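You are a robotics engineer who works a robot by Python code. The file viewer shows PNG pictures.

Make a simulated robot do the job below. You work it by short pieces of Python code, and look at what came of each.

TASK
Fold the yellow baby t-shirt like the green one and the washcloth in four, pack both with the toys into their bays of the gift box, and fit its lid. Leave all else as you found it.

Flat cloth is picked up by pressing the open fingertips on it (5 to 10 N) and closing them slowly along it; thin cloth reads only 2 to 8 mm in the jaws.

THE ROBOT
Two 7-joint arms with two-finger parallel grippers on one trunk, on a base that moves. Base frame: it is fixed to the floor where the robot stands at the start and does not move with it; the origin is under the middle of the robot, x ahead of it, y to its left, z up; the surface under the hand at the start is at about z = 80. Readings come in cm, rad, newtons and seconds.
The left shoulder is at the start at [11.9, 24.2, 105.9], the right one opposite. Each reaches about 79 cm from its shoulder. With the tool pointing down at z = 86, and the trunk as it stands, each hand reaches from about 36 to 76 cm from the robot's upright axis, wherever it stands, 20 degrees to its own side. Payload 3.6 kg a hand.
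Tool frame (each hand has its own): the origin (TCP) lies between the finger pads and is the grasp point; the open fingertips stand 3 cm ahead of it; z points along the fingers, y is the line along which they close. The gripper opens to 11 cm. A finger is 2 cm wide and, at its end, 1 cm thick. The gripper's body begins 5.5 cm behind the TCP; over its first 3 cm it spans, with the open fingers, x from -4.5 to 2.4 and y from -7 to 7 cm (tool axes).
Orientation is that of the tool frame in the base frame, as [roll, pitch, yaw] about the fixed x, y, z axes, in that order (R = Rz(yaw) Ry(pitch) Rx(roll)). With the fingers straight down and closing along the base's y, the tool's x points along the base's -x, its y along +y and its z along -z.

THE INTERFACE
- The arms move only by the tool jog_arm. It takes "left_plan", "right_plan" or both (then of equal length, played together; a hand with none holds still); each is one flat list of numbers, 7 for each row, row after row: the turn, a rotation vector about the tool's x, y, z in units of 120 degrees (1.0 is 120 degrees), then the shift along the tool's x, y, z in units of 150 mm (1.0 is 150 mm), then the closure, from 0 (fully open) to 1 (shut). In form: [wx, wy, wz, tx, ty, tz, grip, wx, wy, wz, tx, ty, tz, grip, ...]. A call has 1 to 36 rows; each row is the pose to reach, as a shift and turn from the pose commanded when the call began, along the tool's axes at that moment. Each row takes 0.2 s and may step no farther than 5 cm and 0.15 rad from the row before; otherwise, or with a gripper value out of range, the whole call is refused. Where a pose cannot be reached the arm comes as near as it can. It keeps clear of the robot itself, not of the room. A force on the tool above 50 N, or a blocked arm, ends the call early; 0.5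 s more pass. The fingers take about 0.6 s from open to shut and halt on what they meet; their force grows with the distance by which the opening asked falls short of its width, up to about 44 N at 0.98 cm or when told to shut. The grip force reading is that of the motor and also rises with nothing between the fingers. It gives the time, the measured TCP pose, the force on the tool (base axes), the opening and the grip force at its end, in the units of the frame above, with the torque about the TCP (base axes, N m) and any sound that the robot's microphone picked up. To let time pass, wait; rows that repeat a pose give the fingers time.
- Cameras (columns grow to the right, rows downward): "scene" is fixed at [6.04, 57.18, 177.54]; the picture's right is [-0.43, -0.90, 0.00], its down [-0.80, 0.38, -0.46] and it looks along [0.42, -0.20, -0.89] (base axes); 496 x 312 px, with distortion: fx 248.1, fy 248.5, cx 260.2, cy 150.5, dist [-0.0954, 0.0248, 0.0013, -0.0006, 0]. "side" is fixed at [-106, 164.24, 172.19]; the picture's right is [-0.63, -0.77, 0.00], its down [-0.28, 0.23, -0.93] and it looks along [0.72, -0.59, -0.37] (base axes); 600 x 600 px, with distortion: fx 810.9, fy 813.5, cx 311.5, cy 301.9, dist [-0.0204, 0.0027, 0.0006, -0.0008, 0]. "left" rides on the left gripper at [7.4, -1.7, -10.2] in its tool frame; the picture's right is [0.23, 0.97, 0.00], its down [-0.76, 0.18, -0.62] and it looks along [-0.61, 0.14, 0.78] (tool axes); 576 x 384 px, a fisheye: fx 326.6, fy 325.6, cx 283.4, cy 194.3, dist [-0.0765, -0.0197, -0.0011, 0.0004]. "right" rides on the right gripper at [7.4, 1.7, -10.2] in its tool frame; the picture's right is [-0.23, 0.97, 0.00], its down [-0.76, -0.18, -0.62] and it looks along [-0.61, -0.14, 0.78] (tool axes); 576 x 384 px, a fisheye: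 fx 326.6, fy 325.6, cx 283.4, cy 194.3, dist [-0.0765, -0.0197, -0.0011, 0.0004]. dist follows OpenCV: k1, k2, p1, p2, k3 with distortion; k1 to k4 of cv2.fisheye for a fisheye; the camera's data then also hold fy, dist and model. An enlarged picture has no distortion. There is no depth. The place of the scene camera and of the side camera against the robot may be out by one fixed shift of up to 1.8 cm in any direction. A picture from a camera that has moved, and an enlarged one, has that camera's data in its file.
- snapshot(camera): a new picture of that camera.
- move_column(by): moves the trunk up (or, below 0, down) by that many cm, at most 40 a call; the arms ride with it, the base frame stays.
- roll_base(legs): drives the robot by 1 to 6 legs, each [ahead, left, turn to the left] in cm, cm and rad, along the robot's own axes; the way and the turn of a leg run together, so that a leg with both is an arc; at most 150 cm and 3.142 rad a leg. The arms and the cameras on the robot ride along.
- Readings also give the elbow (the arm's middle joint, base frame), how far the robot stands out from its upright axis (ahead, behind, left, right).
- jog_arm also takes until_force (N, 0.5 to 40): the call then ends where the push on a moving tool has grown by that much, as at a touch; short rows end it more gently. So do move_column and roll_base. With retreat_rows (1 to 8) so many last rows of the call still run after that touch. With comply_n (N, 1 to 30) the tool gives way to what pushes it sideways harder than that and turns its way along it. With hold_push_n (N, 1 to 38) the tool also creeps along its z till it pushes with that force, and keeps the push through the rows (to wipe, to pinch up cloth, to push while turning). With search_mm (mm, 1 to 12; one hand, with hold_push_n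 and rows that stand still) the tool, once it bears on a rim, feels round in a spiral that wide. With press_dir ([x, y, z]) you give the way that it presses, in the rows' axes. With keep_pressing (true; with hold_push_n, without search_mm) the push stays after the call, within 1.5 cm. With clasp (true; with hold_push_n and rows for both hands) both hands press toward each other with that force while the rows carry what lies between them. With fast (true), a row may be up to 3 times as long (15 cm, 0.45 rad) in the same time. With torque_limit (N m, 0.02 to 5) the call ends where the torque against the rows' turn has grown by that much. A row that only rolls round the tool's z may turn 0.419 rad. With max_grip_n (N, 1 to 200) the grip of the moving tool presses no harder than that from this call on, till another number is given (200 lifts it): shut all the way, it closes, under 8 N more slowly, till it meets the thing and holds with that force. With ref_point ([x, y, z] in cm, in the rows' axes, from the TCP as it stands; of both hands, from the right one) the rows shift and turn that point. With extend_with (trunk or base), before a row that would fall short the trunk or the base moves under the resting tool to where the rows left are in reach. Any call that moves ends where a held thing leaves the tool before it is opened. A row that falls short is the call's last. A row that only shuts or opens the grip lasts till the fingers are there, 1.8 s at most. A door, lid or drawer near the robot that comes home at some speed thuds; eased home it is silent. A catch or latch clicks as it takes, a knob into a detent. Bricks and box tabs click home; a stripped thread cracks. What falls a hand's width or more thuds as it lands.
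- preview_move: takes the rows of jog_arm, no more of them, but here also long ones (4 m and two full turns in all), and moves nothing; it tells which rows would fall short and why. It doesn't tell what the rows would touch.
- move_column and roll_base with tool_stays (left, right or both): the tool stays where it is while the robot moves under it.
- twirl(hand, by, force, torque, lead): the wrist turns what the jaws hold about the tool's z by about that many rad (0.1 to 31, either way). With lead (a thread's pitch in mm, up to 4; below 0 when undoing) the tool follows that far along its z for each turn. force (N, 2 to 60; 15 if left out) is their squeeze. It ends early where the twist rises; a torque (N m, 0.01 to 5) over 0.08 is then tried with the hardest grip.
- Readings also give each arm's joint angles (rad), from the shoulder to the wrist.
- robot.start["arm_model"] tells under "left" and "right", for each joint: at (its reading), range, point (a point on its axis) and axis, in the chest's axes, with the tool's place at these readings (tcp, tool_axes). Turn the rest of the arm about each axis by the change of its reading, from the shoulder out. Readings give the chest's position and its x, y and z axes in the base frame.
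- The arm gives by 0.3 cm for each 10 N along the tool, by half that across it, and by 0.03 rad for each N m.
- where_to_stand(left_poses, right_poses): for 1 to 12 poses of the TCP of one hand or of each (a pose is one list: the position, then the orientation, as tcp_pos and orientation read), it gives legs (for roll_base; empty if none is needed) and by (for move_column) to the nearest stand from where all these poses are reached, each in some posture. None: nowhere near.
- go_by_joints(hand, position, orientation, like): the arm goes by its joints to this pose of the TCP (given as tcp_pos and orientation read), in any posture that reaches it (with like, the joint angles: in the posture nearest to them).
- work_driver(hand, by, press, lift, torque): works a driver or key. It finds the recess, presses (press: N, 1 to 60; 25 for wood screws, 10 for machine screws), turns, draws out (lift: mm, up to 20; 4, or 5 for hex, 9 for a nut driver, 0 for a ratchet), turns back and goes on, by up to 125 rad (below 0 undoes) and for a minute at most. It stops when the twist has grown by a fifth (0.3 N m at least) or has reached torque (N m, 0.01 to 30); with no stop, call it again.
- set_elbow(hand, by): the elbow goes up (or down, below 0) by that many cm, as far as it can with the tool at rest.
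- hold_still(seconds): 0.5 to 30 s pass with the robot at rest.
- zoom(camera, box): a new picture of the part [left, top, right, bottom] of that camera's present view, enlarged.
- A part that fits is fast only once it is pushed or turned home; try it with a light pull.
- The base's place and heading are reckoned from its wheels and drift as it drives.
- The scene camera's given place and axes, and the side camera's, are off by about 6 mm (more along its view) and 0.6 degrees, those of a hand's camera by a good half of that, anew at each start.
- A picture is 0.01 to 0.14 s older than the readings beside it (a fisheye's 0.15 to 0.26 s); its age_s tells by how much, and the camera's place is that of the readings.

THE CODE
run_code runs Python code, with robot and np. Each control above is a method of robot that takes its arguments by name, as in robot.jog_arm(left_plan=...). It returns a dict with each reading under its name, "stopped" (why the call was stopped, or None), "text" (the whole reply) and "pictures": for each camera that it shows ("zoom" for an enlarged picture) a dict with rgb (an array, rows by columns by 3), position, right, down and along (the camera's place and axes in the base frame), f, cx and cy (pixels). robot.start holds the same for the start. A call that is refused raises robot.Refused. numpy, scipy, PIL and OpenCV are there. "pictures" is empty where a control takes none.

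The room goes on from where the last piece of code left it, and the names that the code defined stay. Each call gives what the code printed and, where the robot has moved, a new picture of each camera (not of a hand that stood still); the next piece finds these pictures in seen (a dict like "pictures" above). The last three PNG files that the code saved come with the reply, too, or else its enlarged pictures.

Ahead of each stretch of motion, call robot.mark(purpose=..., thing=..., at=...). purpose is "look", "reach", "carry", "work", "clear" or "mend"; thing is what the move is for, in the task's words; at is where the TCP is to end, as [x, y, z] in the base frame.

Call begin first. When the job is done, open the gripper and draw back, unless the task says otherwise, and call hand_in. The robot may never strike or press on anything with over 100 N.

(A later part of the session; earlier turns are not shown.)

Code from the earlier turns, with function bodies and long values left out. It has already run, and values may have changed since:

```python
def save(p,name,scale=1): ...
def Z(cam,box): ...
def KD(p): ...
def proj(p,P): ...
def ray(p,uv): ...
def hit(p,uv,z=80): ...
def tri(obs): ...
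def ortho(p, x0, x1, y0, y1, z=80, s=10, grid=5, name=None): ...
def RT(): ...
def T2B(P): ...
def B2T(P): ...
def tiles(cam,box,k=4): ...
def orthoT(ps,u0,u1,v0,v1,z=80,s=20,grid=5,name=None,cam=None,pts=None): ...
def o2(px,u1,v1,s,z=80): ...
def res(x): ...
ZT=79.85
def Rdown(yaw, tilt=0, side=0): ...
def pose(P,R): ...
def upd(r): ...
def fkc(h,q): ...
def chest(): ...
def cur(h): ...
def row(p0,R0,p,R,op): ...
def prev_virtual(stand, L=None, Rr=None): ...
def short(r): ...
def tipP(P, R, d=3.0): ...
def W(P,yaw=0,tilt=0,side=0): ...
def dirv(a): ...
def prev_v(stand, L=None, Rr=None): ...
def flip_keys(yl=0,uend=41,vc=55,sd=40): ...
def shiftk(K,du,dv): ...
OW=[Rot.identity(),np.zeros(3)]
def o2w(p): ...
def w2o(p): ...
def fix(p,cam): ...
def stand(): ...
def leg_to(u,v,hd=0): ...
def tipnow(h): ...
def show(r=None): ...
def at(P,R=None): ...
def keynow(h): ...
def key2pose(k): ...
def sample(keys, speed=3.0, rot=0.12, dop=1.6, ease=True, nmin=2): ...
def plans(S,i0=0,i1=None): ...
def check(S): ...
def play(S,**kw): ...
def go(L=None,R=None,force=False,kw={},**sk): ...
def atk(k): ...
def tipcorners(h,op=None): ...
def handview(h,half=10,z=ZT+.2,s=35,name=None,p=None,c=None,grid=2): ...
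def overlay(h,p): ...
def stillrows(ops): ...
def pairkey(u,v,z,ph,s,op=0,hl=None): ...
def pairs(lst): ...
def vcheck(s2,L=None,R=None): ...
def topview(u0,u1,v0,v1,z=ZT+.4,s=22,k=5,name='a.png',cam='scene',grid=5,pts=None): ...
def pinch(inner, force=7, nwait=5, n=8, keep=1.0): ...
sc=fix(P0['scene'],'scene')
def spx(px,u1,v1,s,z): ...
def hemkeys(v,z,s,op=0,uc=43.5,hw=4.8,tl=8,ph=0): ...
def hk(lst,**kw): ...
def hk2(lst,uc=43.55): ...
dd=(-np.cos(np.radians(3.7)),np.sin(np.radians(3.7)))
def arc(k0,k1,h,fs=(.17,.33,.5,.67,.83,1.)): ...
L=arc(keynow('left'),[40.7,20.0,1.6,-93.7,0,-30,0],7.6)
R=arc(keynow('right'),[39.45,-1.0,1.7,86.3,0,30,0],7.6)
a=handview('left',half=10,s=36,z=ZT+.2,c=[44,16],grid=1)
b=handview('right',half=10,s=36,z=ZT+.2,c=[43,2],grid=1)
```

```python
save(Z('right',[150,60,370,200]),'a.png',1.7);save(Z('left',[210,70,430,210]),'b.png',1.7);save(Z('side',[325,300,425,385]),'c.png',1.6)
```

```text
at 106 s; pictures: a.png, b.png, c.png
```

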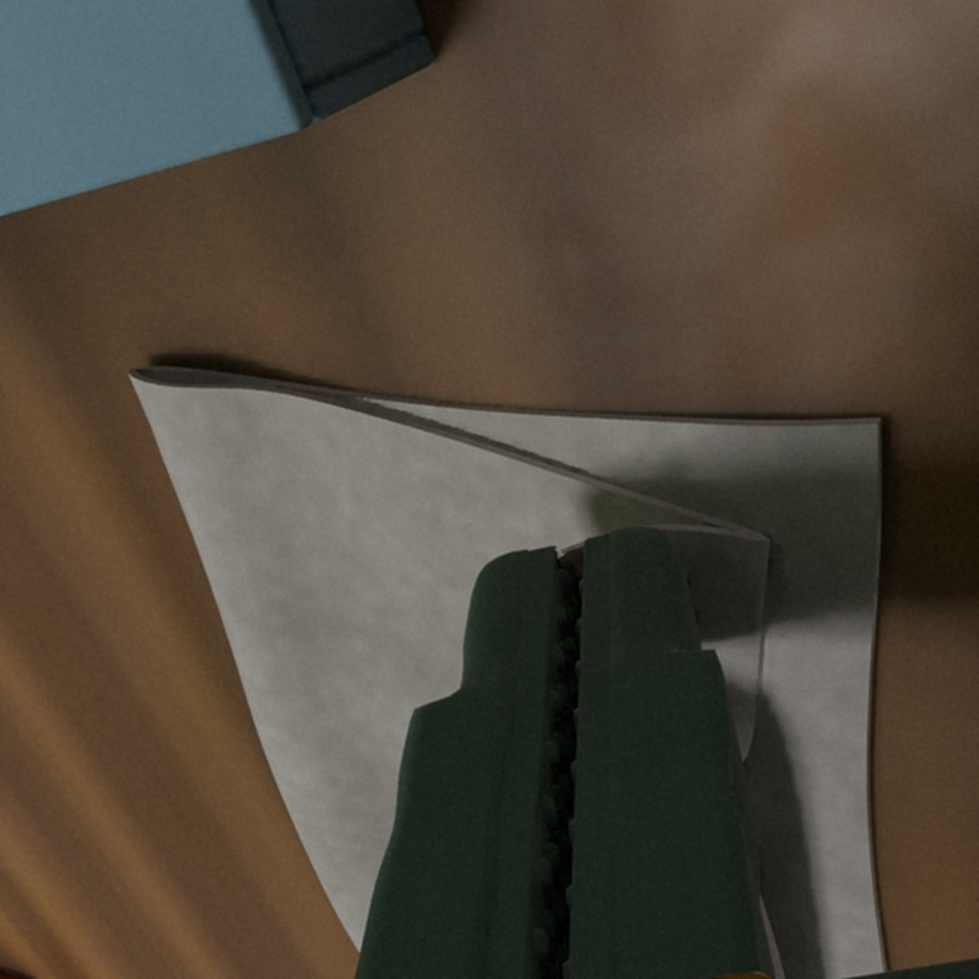

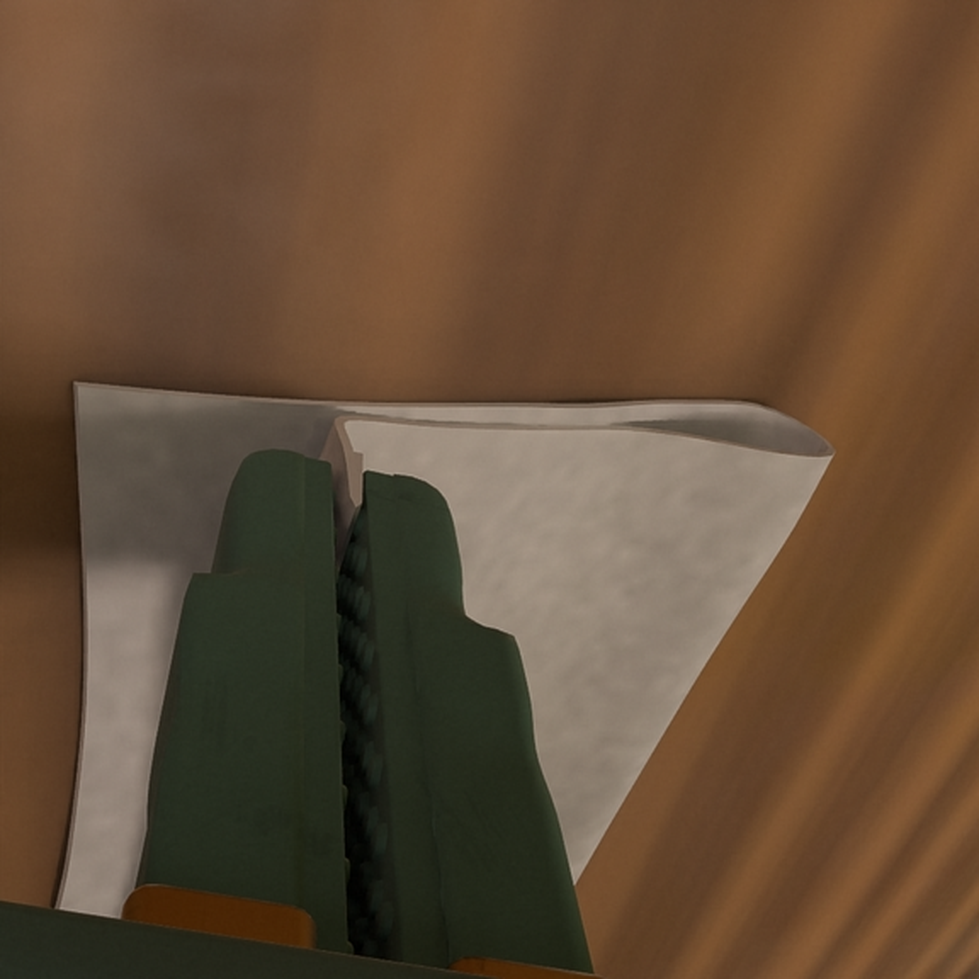

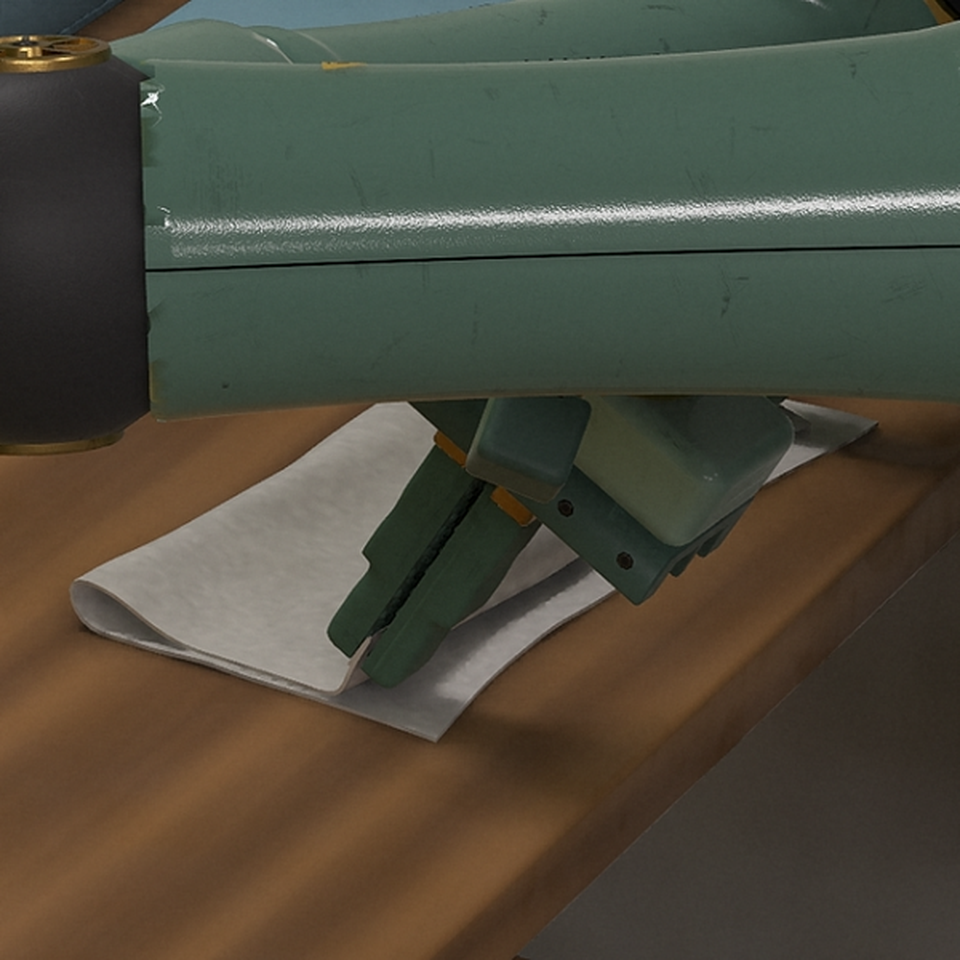

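```python
L=[[42.3,19.85,6,-93.7,0,-26,0],[46.3,19.5,9.6,-93.7,0,-20,0]];R=[[41.2,-1.3,6.3,86.3,0,28,0],[45.2,-1.65,10.0,86.3,0,26,0]]
robot.mark(purpose='mend',thing='washcloth',at=atk(R[-1]))
r=go(L,R,speed=2.0,rot=.1)
save(Z('right',[130,20,400,200]),'a.png',1.5);save(Z('left',[190,20,460,200]),'b.png',1.5);topview(32,58,-10,28,z=ZT+.2,s=26,name='c.png');
```

```text
rows 7 | every row is in reach
left joints allow a turn about the tool's z of : [4.014, -2.618]
right joints allow a turn about the tool's z of : [2.269, -4.189]
left tip [46.29 19.6  89.36] F [ 0.02 -1.08  0.9 ] open 0.22 gf 43.9 q [ 2.02  0.64 -1.61  2.19  1.95 -1.84  0.52] elb [ 35.28  48.8  110.41]
right tip [45.17 -1.66 89.89] F [0.11 0.28 0.2 ] open 0.2 gf 44.0 q [ 1.71  0.53 -1.29  2.27  2.04 -2.39  0.98] elb [ 36.52 -29.18 102.81]
t 107.8 stand [-3.5   8.74 -0.18] chest [  6.75   8.61 106.49] [-17.8, 58.5]
at 108 s; pictures: scene, right, left, side, a.png, b.png, c.png
```

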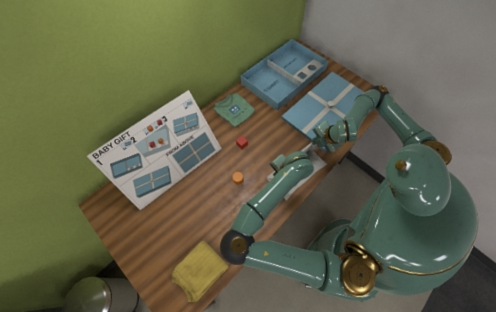

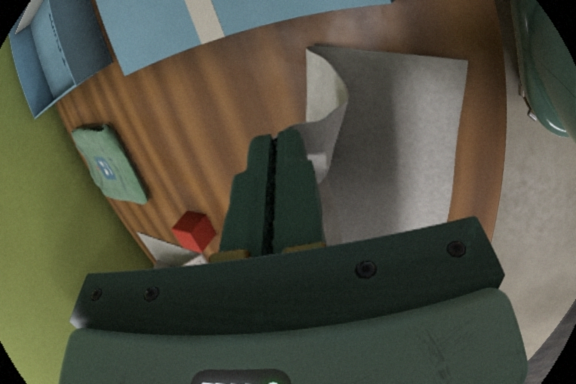

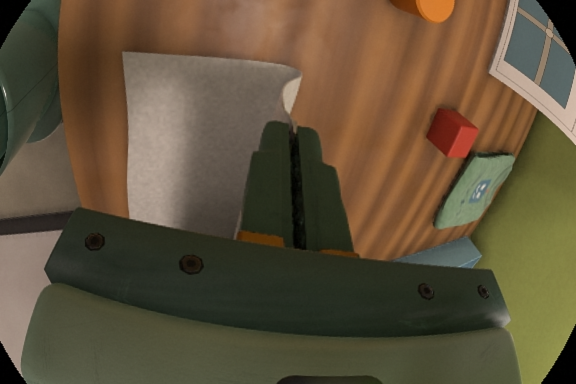

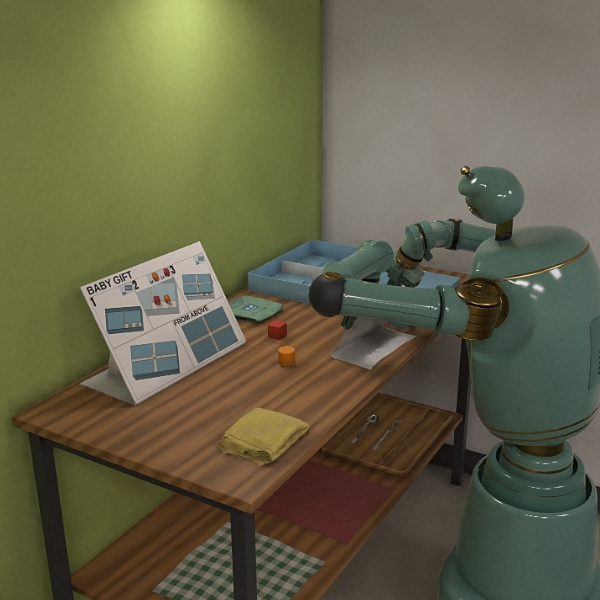

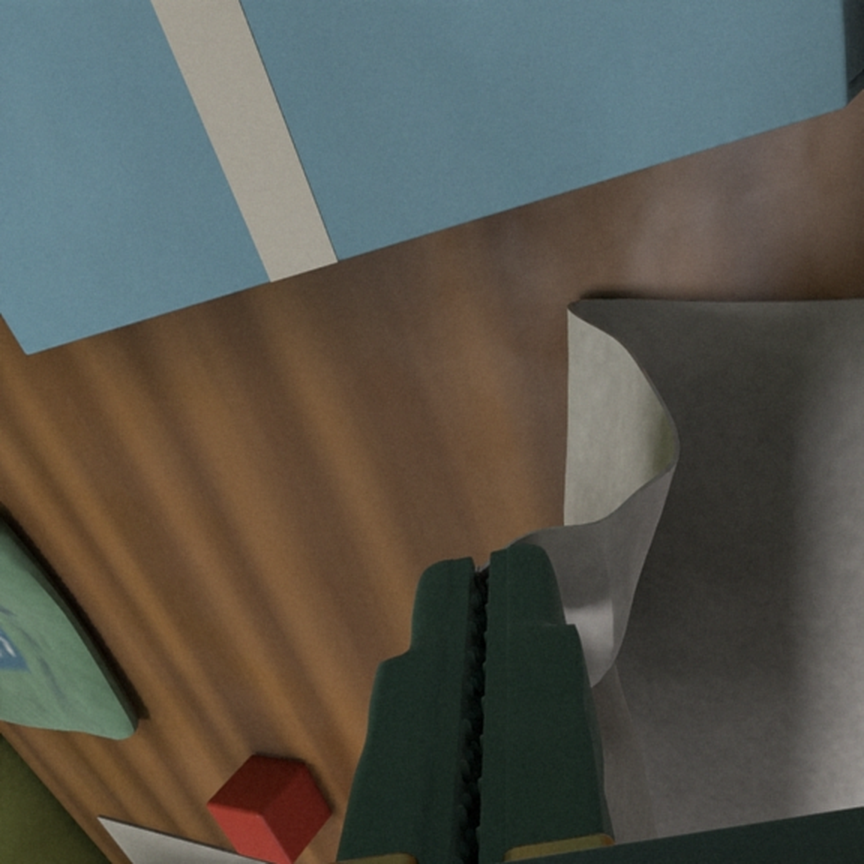

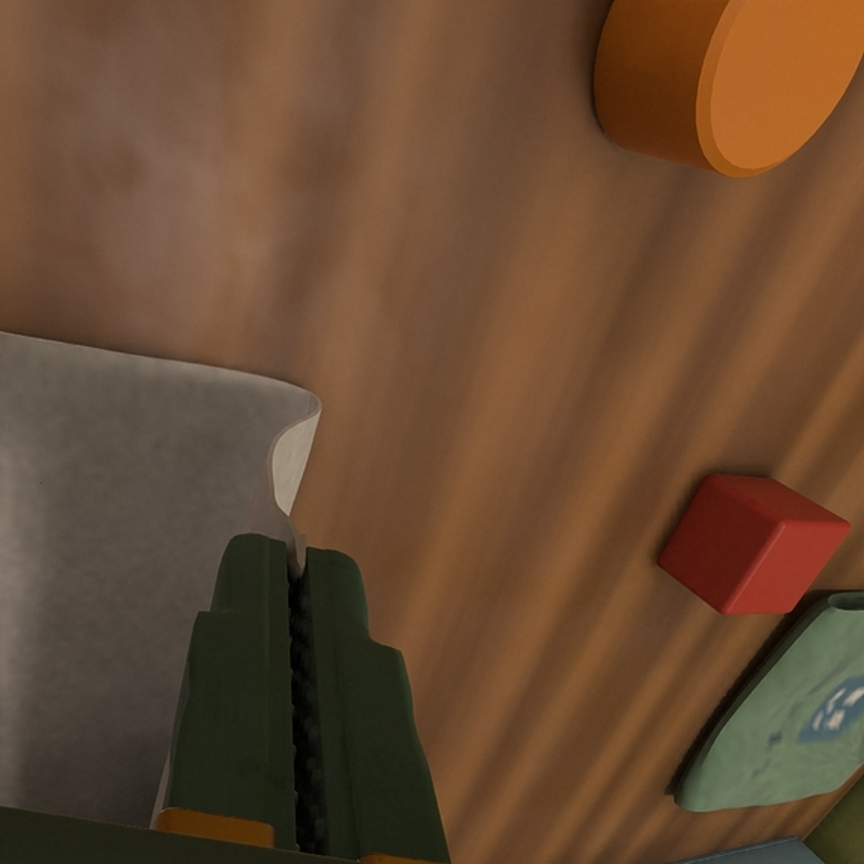

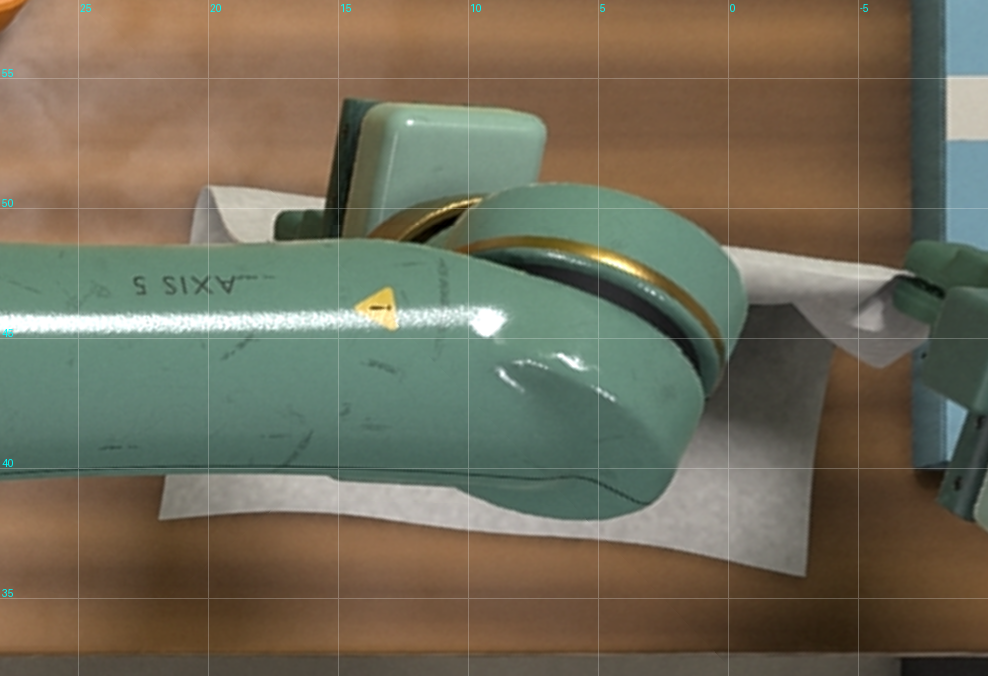

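```python
zr=fix(Z('right',[130,20,400,200]),'right')
print('fold corner',B2T(hit(zr,np.array([[570,305]])/1.5,ZT+.8)),B2T(hit(zr,np.array([[585,299]])/1.5,ZT+.2)))
for a,b in[((678,455),(880,365)),((595,522),(925,340))]:
    X,e=tri([(zr,np.array(a)/1.5),(sc,spx(b,58,28,26,ZT+.2))]);print(B2T(X)-[0,0,ZT],e)
save(Z('scene',[300,135,345,175]),'a.png',2);save(Z('side',[345,295,425,365]),'b.png',1.6);save(Z('right',[240,100,340,190]),'c.png',1.5)
```

```text
fold corner [[47.02 -4.05 80.65]] [[46.87 -3.98 80.05]]
[42.83 -2.26  6.34] [0.02 0.02]
[43.35 -2.33  9.05] [0.12 0.12]
at 108 s; pictures: a.png, b.png, c.png
```

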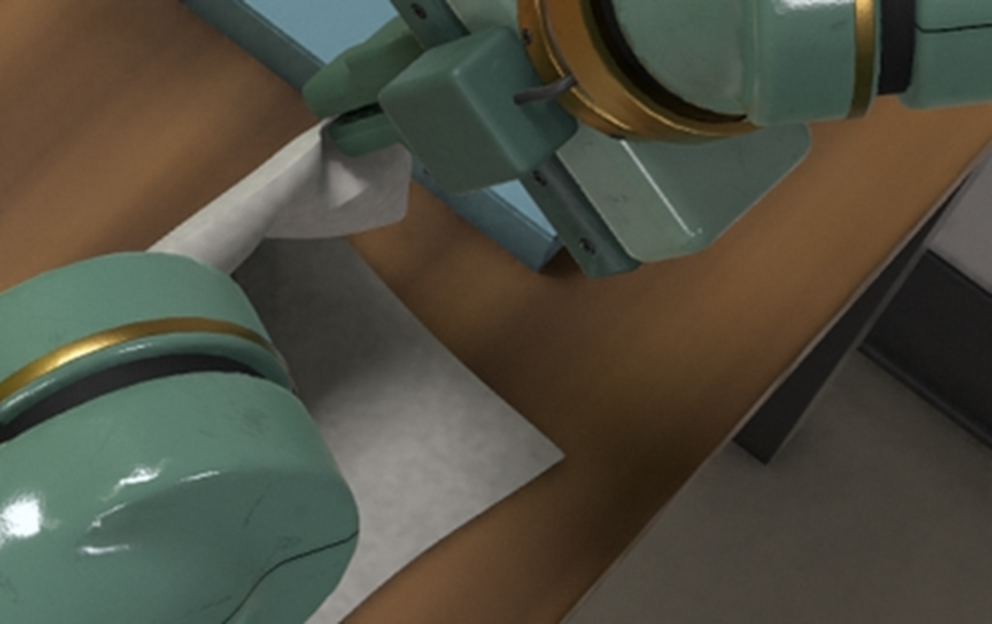

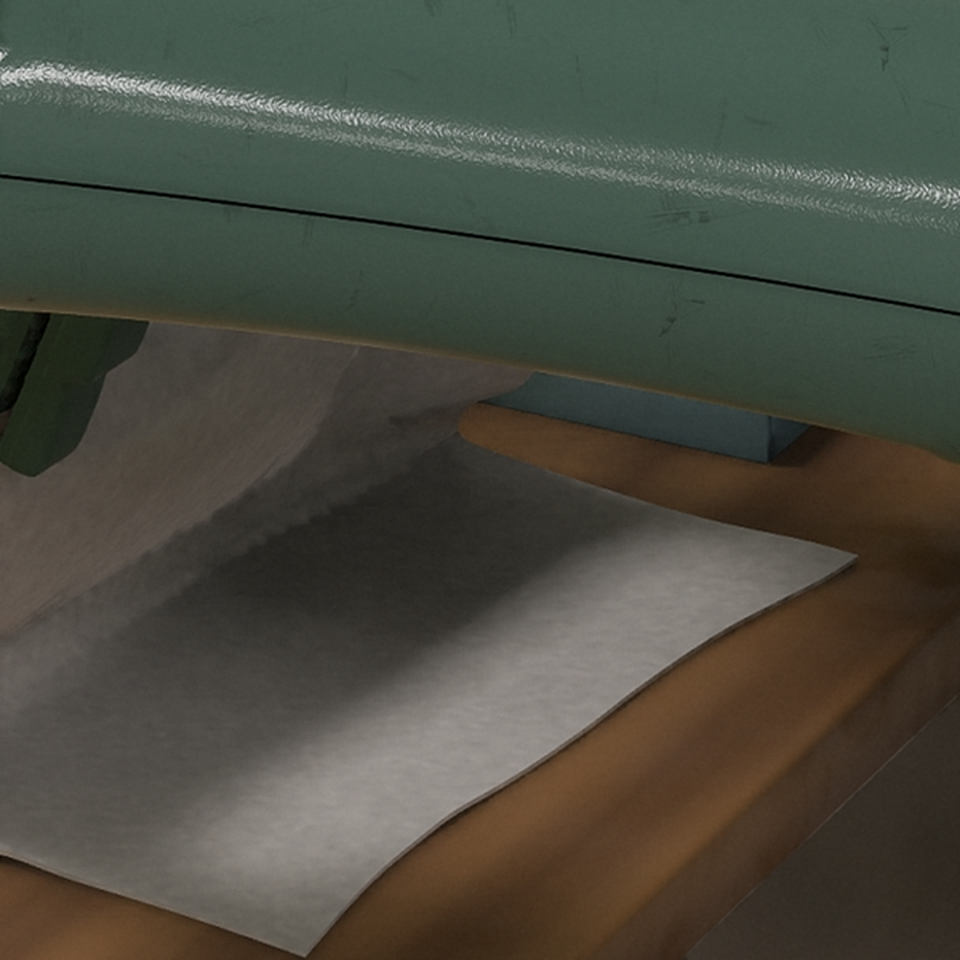

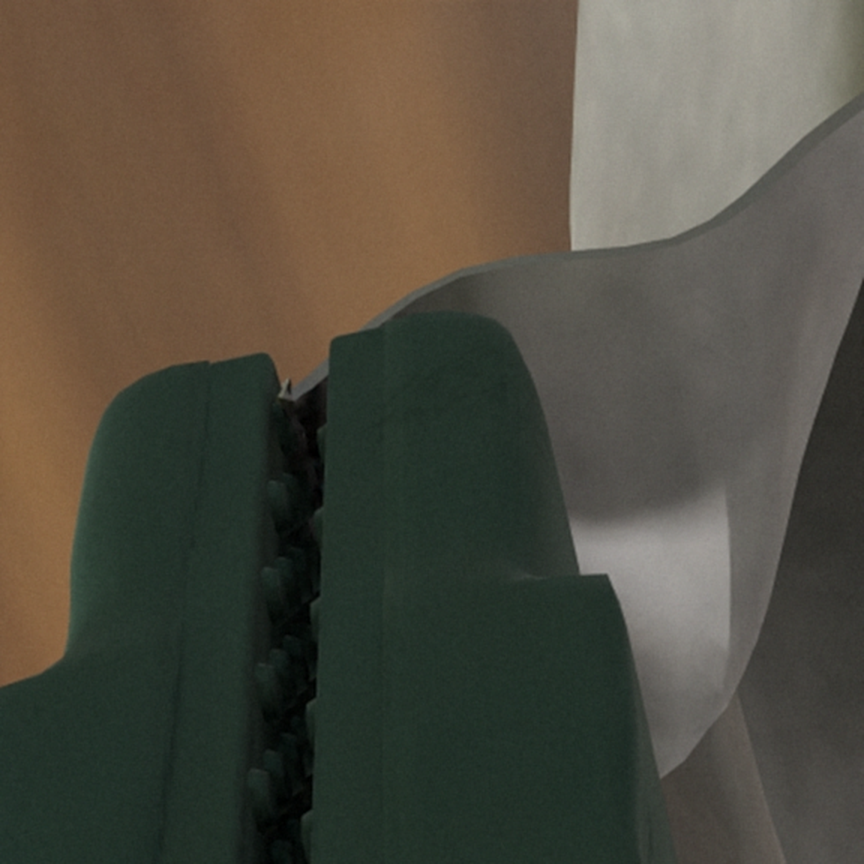

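```python
L=[[50,19.3,8,-93.7,0,-20,0],[52,19.2,6.5,-93.7,0,-20,0],[47,19.5,6.2,-93.7,0,-25,0],[43,19.9,3.8,-93.7,0,-29,0],[41.2,20.0,1.9,-93.7,0,-30,0]]
R=[[49.3,-1.9,8,86.3,0,30,0],[51.5,-2.1,6,86.3,0,33,0],[47,-1.8,5.7,86.3,0,37,0],[43.6,-1.5,3.9,86.3,0,40,0],[42.0,-1.35,2.3,86.3,0,40,0]]
robot.mark(purpose='mend',thing='washcloth',at=atk(R[-1]))
r=go(L,R,speed=1.8,rot=.1)
save(Z('right',[130,40,400,220]),'a.png',1.5);save(Z('left',[190,40,460,220]),'b.png',1.5);topview(32,58,-10,28,z=ZT+.4,s=26,name='c.png');
```

```text
rows 13 | every row is in reach
left joints allow a turn about the tool's z of : [3.84, -2.094]
right joints allow a turn about the tool's z of : [1.745, -4.189]
left tip [41.2  19.98 81.77] F [ 0.25 -1.59  1.3 ] open 0.22 gf 44.1 q [ 1.84  0.64 -1.78  2.48  1.5  -1.91  0.87] elb [ 35.59  48.8  105.1 ]
right tip [41.99 -1.39 82.17] F [0.48 0.99 0.3 ] open 0.2 gf 44.2 q [ 1.57  0.5  -1.62  2.46  1.58 -2.48  1.27] elb [ 36.   -28.03  97.8 ]
t 110.9 stand [-3.49  8.74 -0.18] chest [  6.76   8.6  106.51] [-17.8, 58.5]
at 111 s; pictures: scene, right, left, side, a.png, b.png, c.png
```

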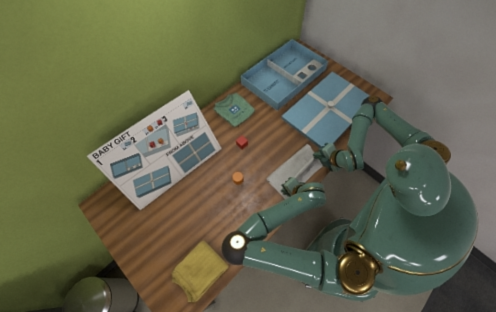

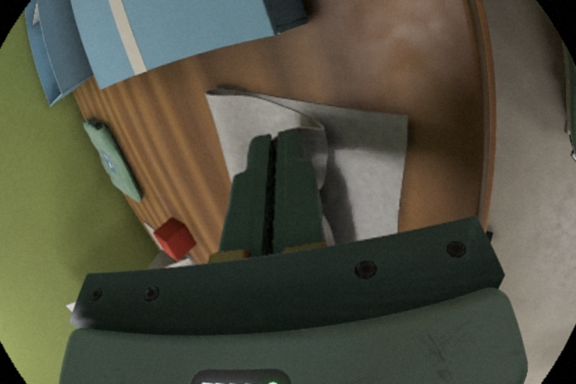

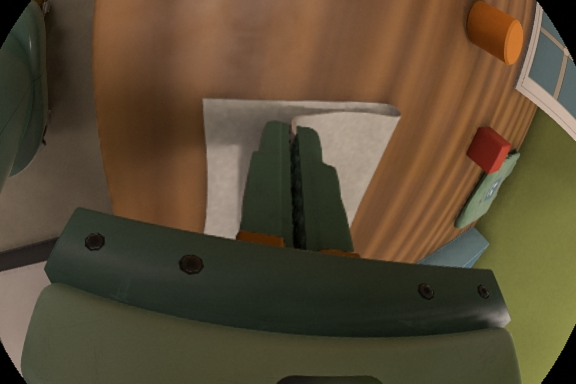

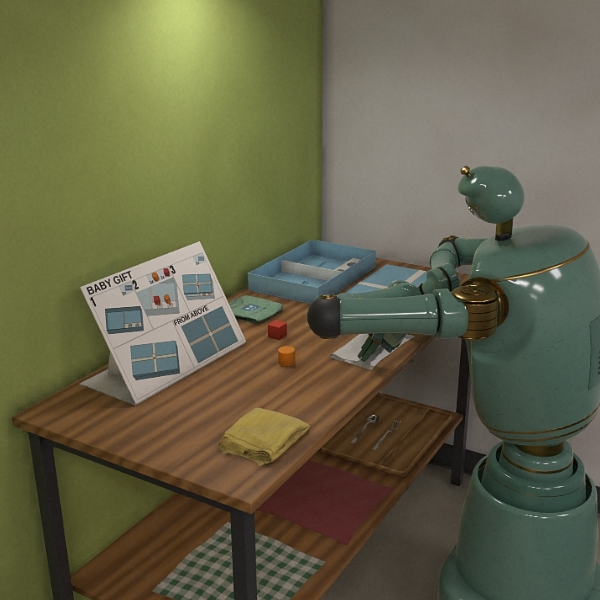

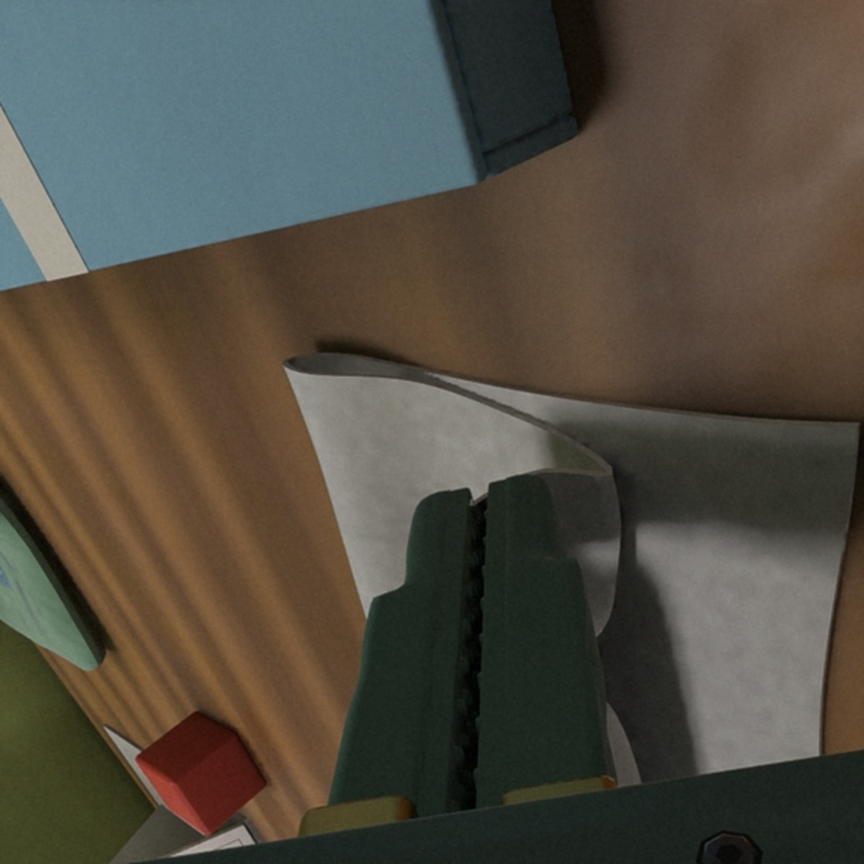

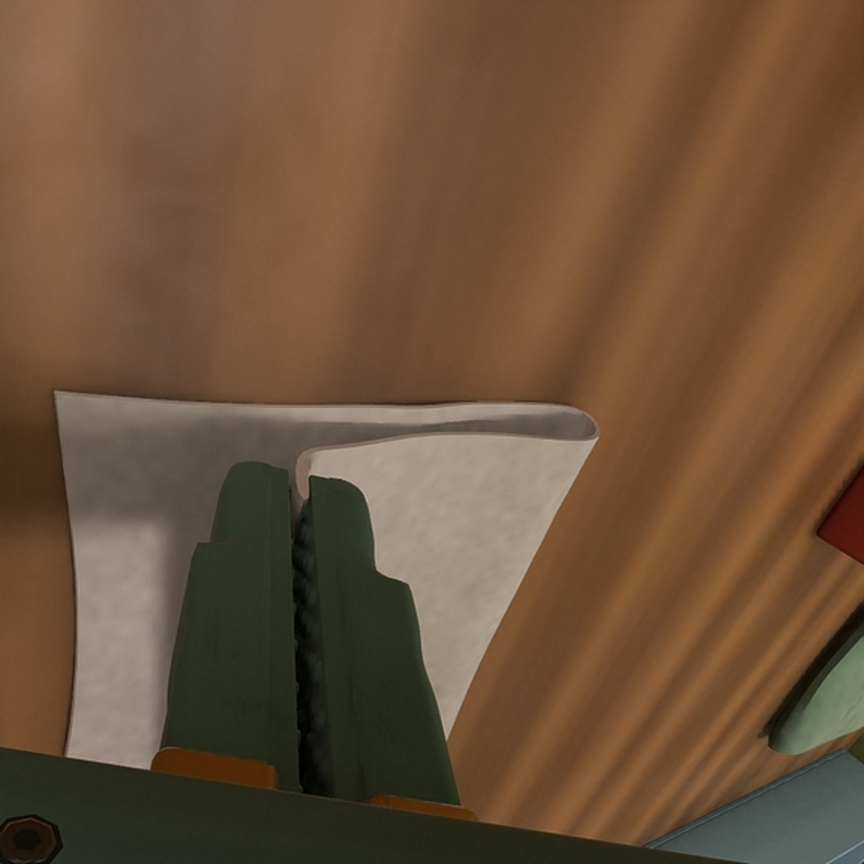

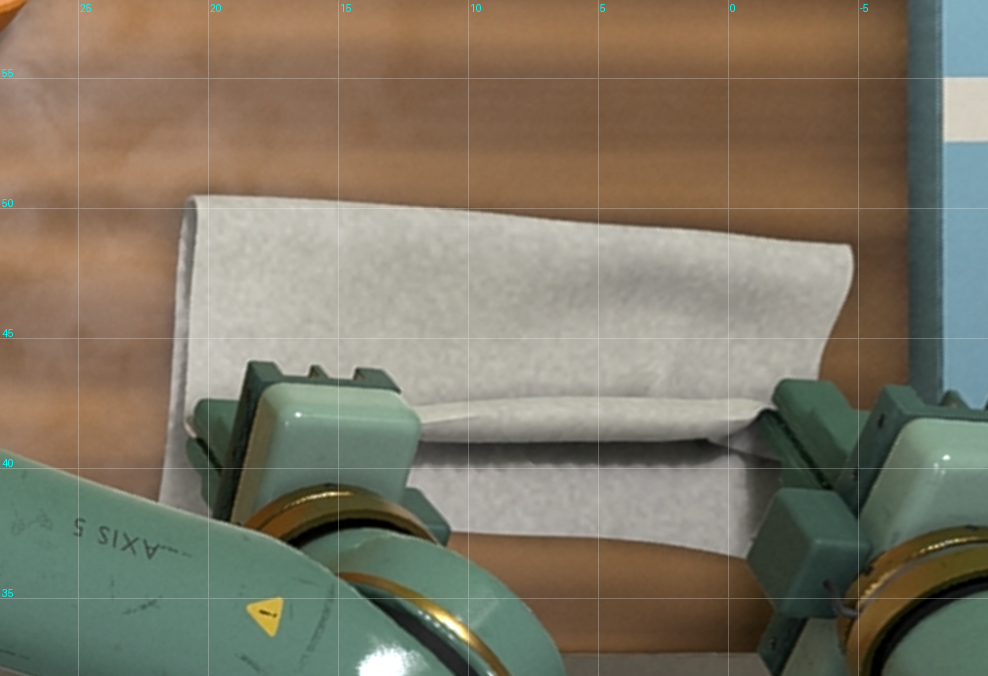

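```python
L=[[40.7,20.1,1.7,-93.7,0,-29,0],[40.0,20.1,1.9,-93.7,0,-23,2.2],[37.5,20.3,1.5,-93.7,0,-10,2.2],[35.6,20.4,1.6,-93.7,0,-2,2.2],[37,20.4,6,-98,0,0,2.6],[45,17,11,-125,3,0,3.0]]
R=[[41.4,-1.35,2.2,86.3,0,39,0],[40.5,-1.3,2.2,86.3,0,30,2.2],[37.0,-1.1,1.5,86.3,0,10,2.2],[34.6,-1.0,1.6,86.3,0,0,2.2],[36,-1.5,6,80,0,0,2.6],[37,-6,11,50,3,0,3.0]]
robot.mark(purpose='clear',thing='washcloth',at=atk(L[-1]))
r=go(L,R,speed=2.2,dop=1.0)
topview(32,58,-10,28,z=ZT+.4,s=26,name='c.png');save(Z('side',[325,305,425,385]),'b.png',1.6)
```

```text
rows 16 | every row is in reach
left joints allow a turn about the tool's z of : [3.491, -4.014]
right joints allow a turn about the tool's z of : [2.443, -4.887]
left tip [44.98 17.   90.85] F [0.2  0.25 0.5 ] open 2.91 gf 0.1 q [ 1.97  0.52 -1.49  1.87  2.41 -2.01 -0.14] elb [ 37.1   45.48 109.5 ]
right tip [37.   -6.01 90.83] F [-0.03 -0.63  0.3 ] open 3.02 gf 0.2 q [ 1.91  0.77 -1.37  2.31  2.42 -2.06  1.37] elb [ 32.7  -35.33 108.  ]
t 114.7 stand [-3.5   8.74 -0.18] chest [  6.75   8.59 106.51] [-17.8, 58.5]
at 115 s; pictures: scene, right, left, side, c.png, b.png
```

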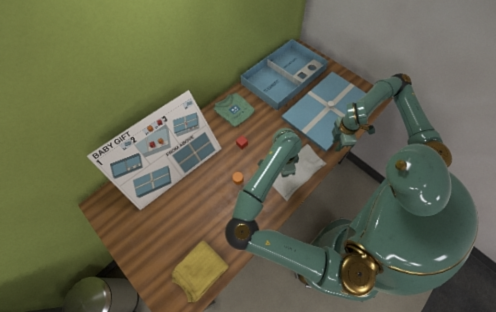

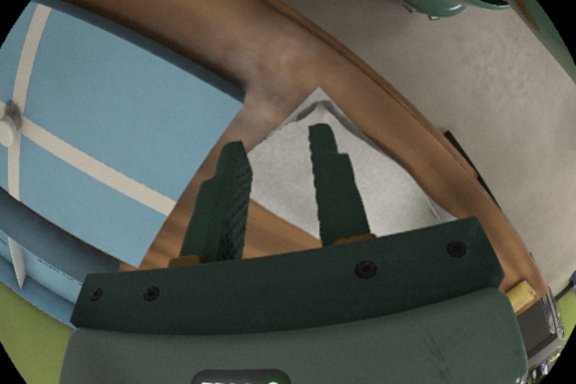

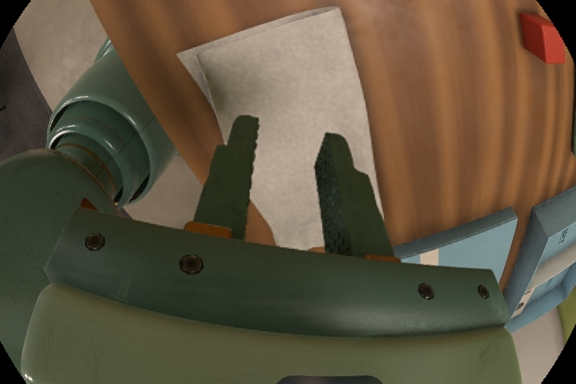

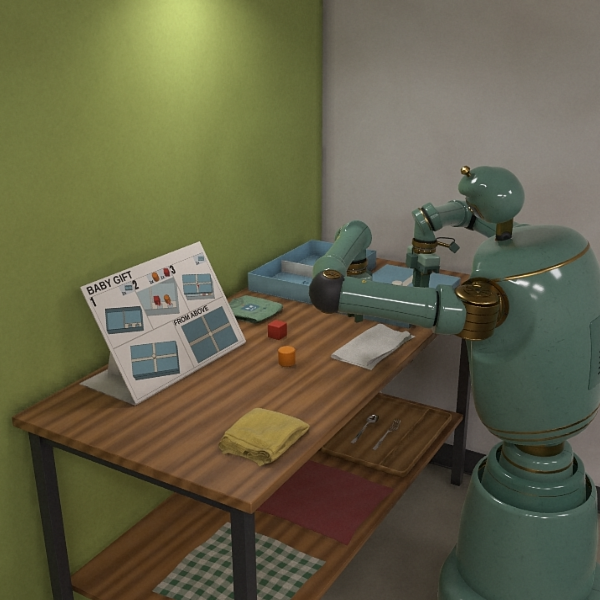

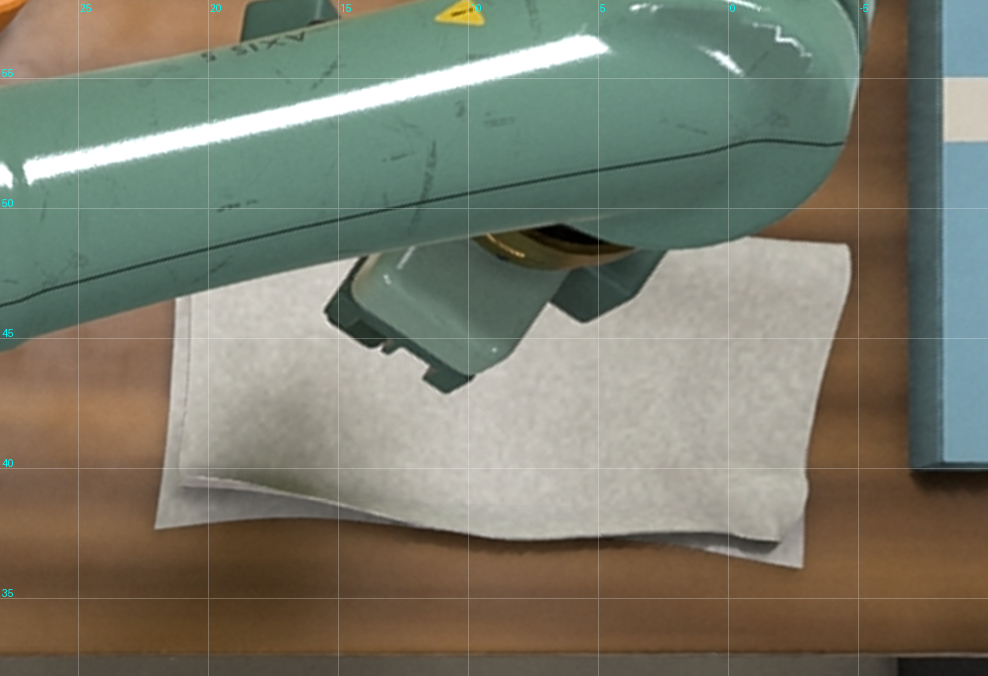

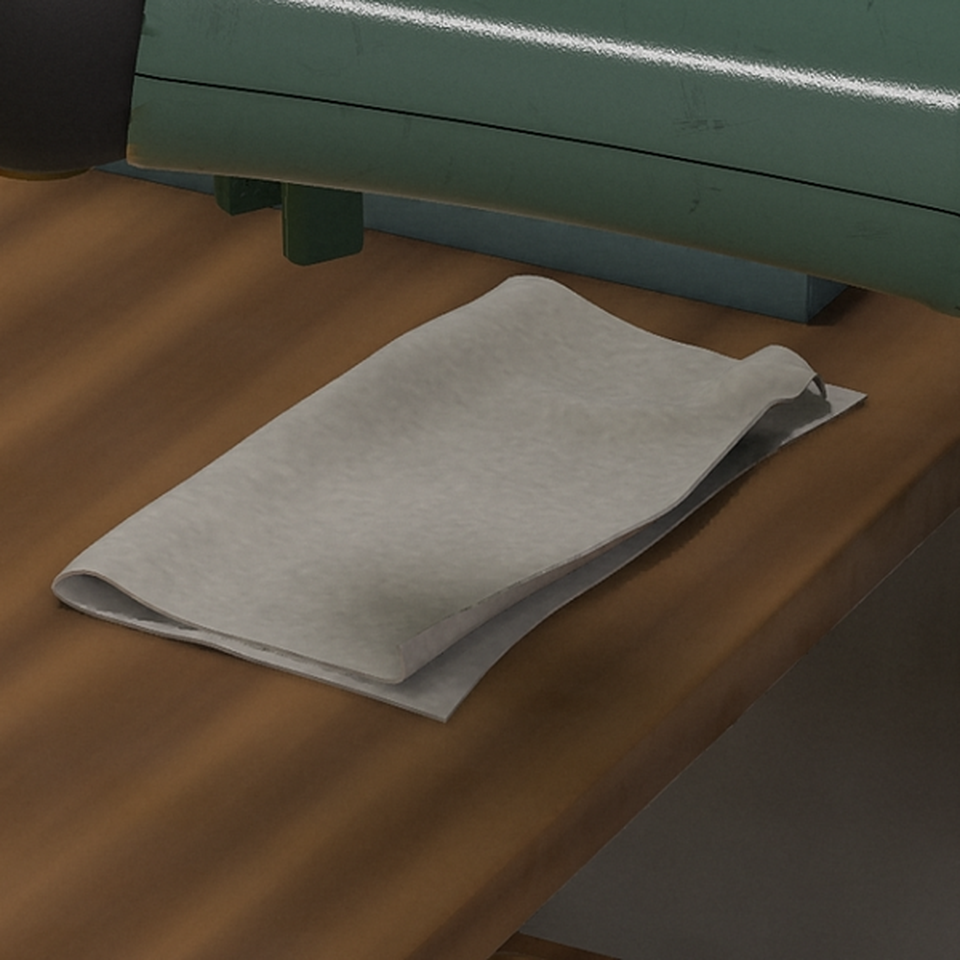

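```python
L=[[44,18.7,4,-170,0,0,2.2],[42.3,18.9,0.9,-183.7,0,0,2.2],[40.5,19.0,0.5,-183.7,0,0,2.2],[37.6,19.2,0.45,-183.7,0,0,2.2],[37.2,19,3,-183.7,0,0,2.4],[41,8,8,-183.7,0,2,3.0],[42.9,-1.8,5,-183.7,0,3,3.0],[42.9,-2.3,2.6,-183.7,0,3,3.0]]
R=[[38.5,-12,13,35,0,0,3],[39.5,-15,13.5,28,0,0,3],[40,-16.5,14,24,0,0,3],[40.5,-18,14,20,0,0,3],[41,-19.5,14,16,0,0,3],[42,-23,14,8,0,0,3],[43,-25,14,2,0,0,3],[43,-25.5,14,0,0,0,3]]
robot.mark(purpose='work',thing='washcloth',at=atk(L[3]))
S=sample({'left':L[:5],'right':R[:5]},speed=1.8,rot=.14)
if check(S) and check(sample({'left':L,'right':R},speed=3,rot=.14)):
    play(S)
    robot.mark(purpose='reach',thing='washcloth',at=atk(L[-1]))
    r=go(L[5:],R[5:],speed=3.5,rot=.14)
    handview('left',half=9,s=45,z=ZT+.35,grid=1,name='a.png');save(Z('side',[325,305,425,385]),'b.png',1.6);topview(32,58,-10,28,z=ZT+.4,s=26,name='c.png');
```

```text
rows 14 | every row is in reach
rows 20 | every row is in reach
left joints allow a turn about the tool's z of : [2.618, -4.712]
right joints allow a turn about the tool's z of : [1.92, -4.887]
left tip [37.23 18.99 82.78] F [ 0.47 -0.18  0.5 ] open 2.41 gf 0.0 q [ 1.62  0.59 -1.37  2.24  2.21 -2.16 -0.82] elb [ 35.76  47.56 100.29]
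right tip [ 40.96 -19.52  93.84] F [-0.07 -0.19  0.  ] open 3.02 gf 0.0 q [ 2.09  1.11 -1.5   2.13  2.58 -2.19  1.53] elb [ 24.24 -42.39 109.98]
t 118.0 stand [-3.5   8.74 -0.18] chest [  6.72   8.59 106.56] [-17.8, 58.5]
rows 9 | every row is in reach
left joints allow a turn about the tool's z of : [2.443, -4.712]
right joints allow a turn about the tool's z of : [1.571, -5.061]
left tip [42.87 -2.27 82.46] F [ 0.41 -0.05  0.2 ] open 3.02 gf 0.0 q [ 1.7  -0.15 -1.45  1.4   2.14 -2.16 -0.92] elb [ 38.81  25.14 101.6 ]
right tip [ 43.03 -25.51  93.79] F [ 0.05 -0.44  0.  ] open 3.02 gf 0.0 q [ 2.1   1.22 -1.53  2.01  2.55 -2.22  1.6 ] elb [ 21.42 -43.9  109.39]
t 120.2 stand [-3.5   8.74 -0.18] chest [  6.76   8.57 106.48] [-17.8, 58.5]
at 120 s; pictures: scene, right, left, side, a.png, b.png, c.png
```

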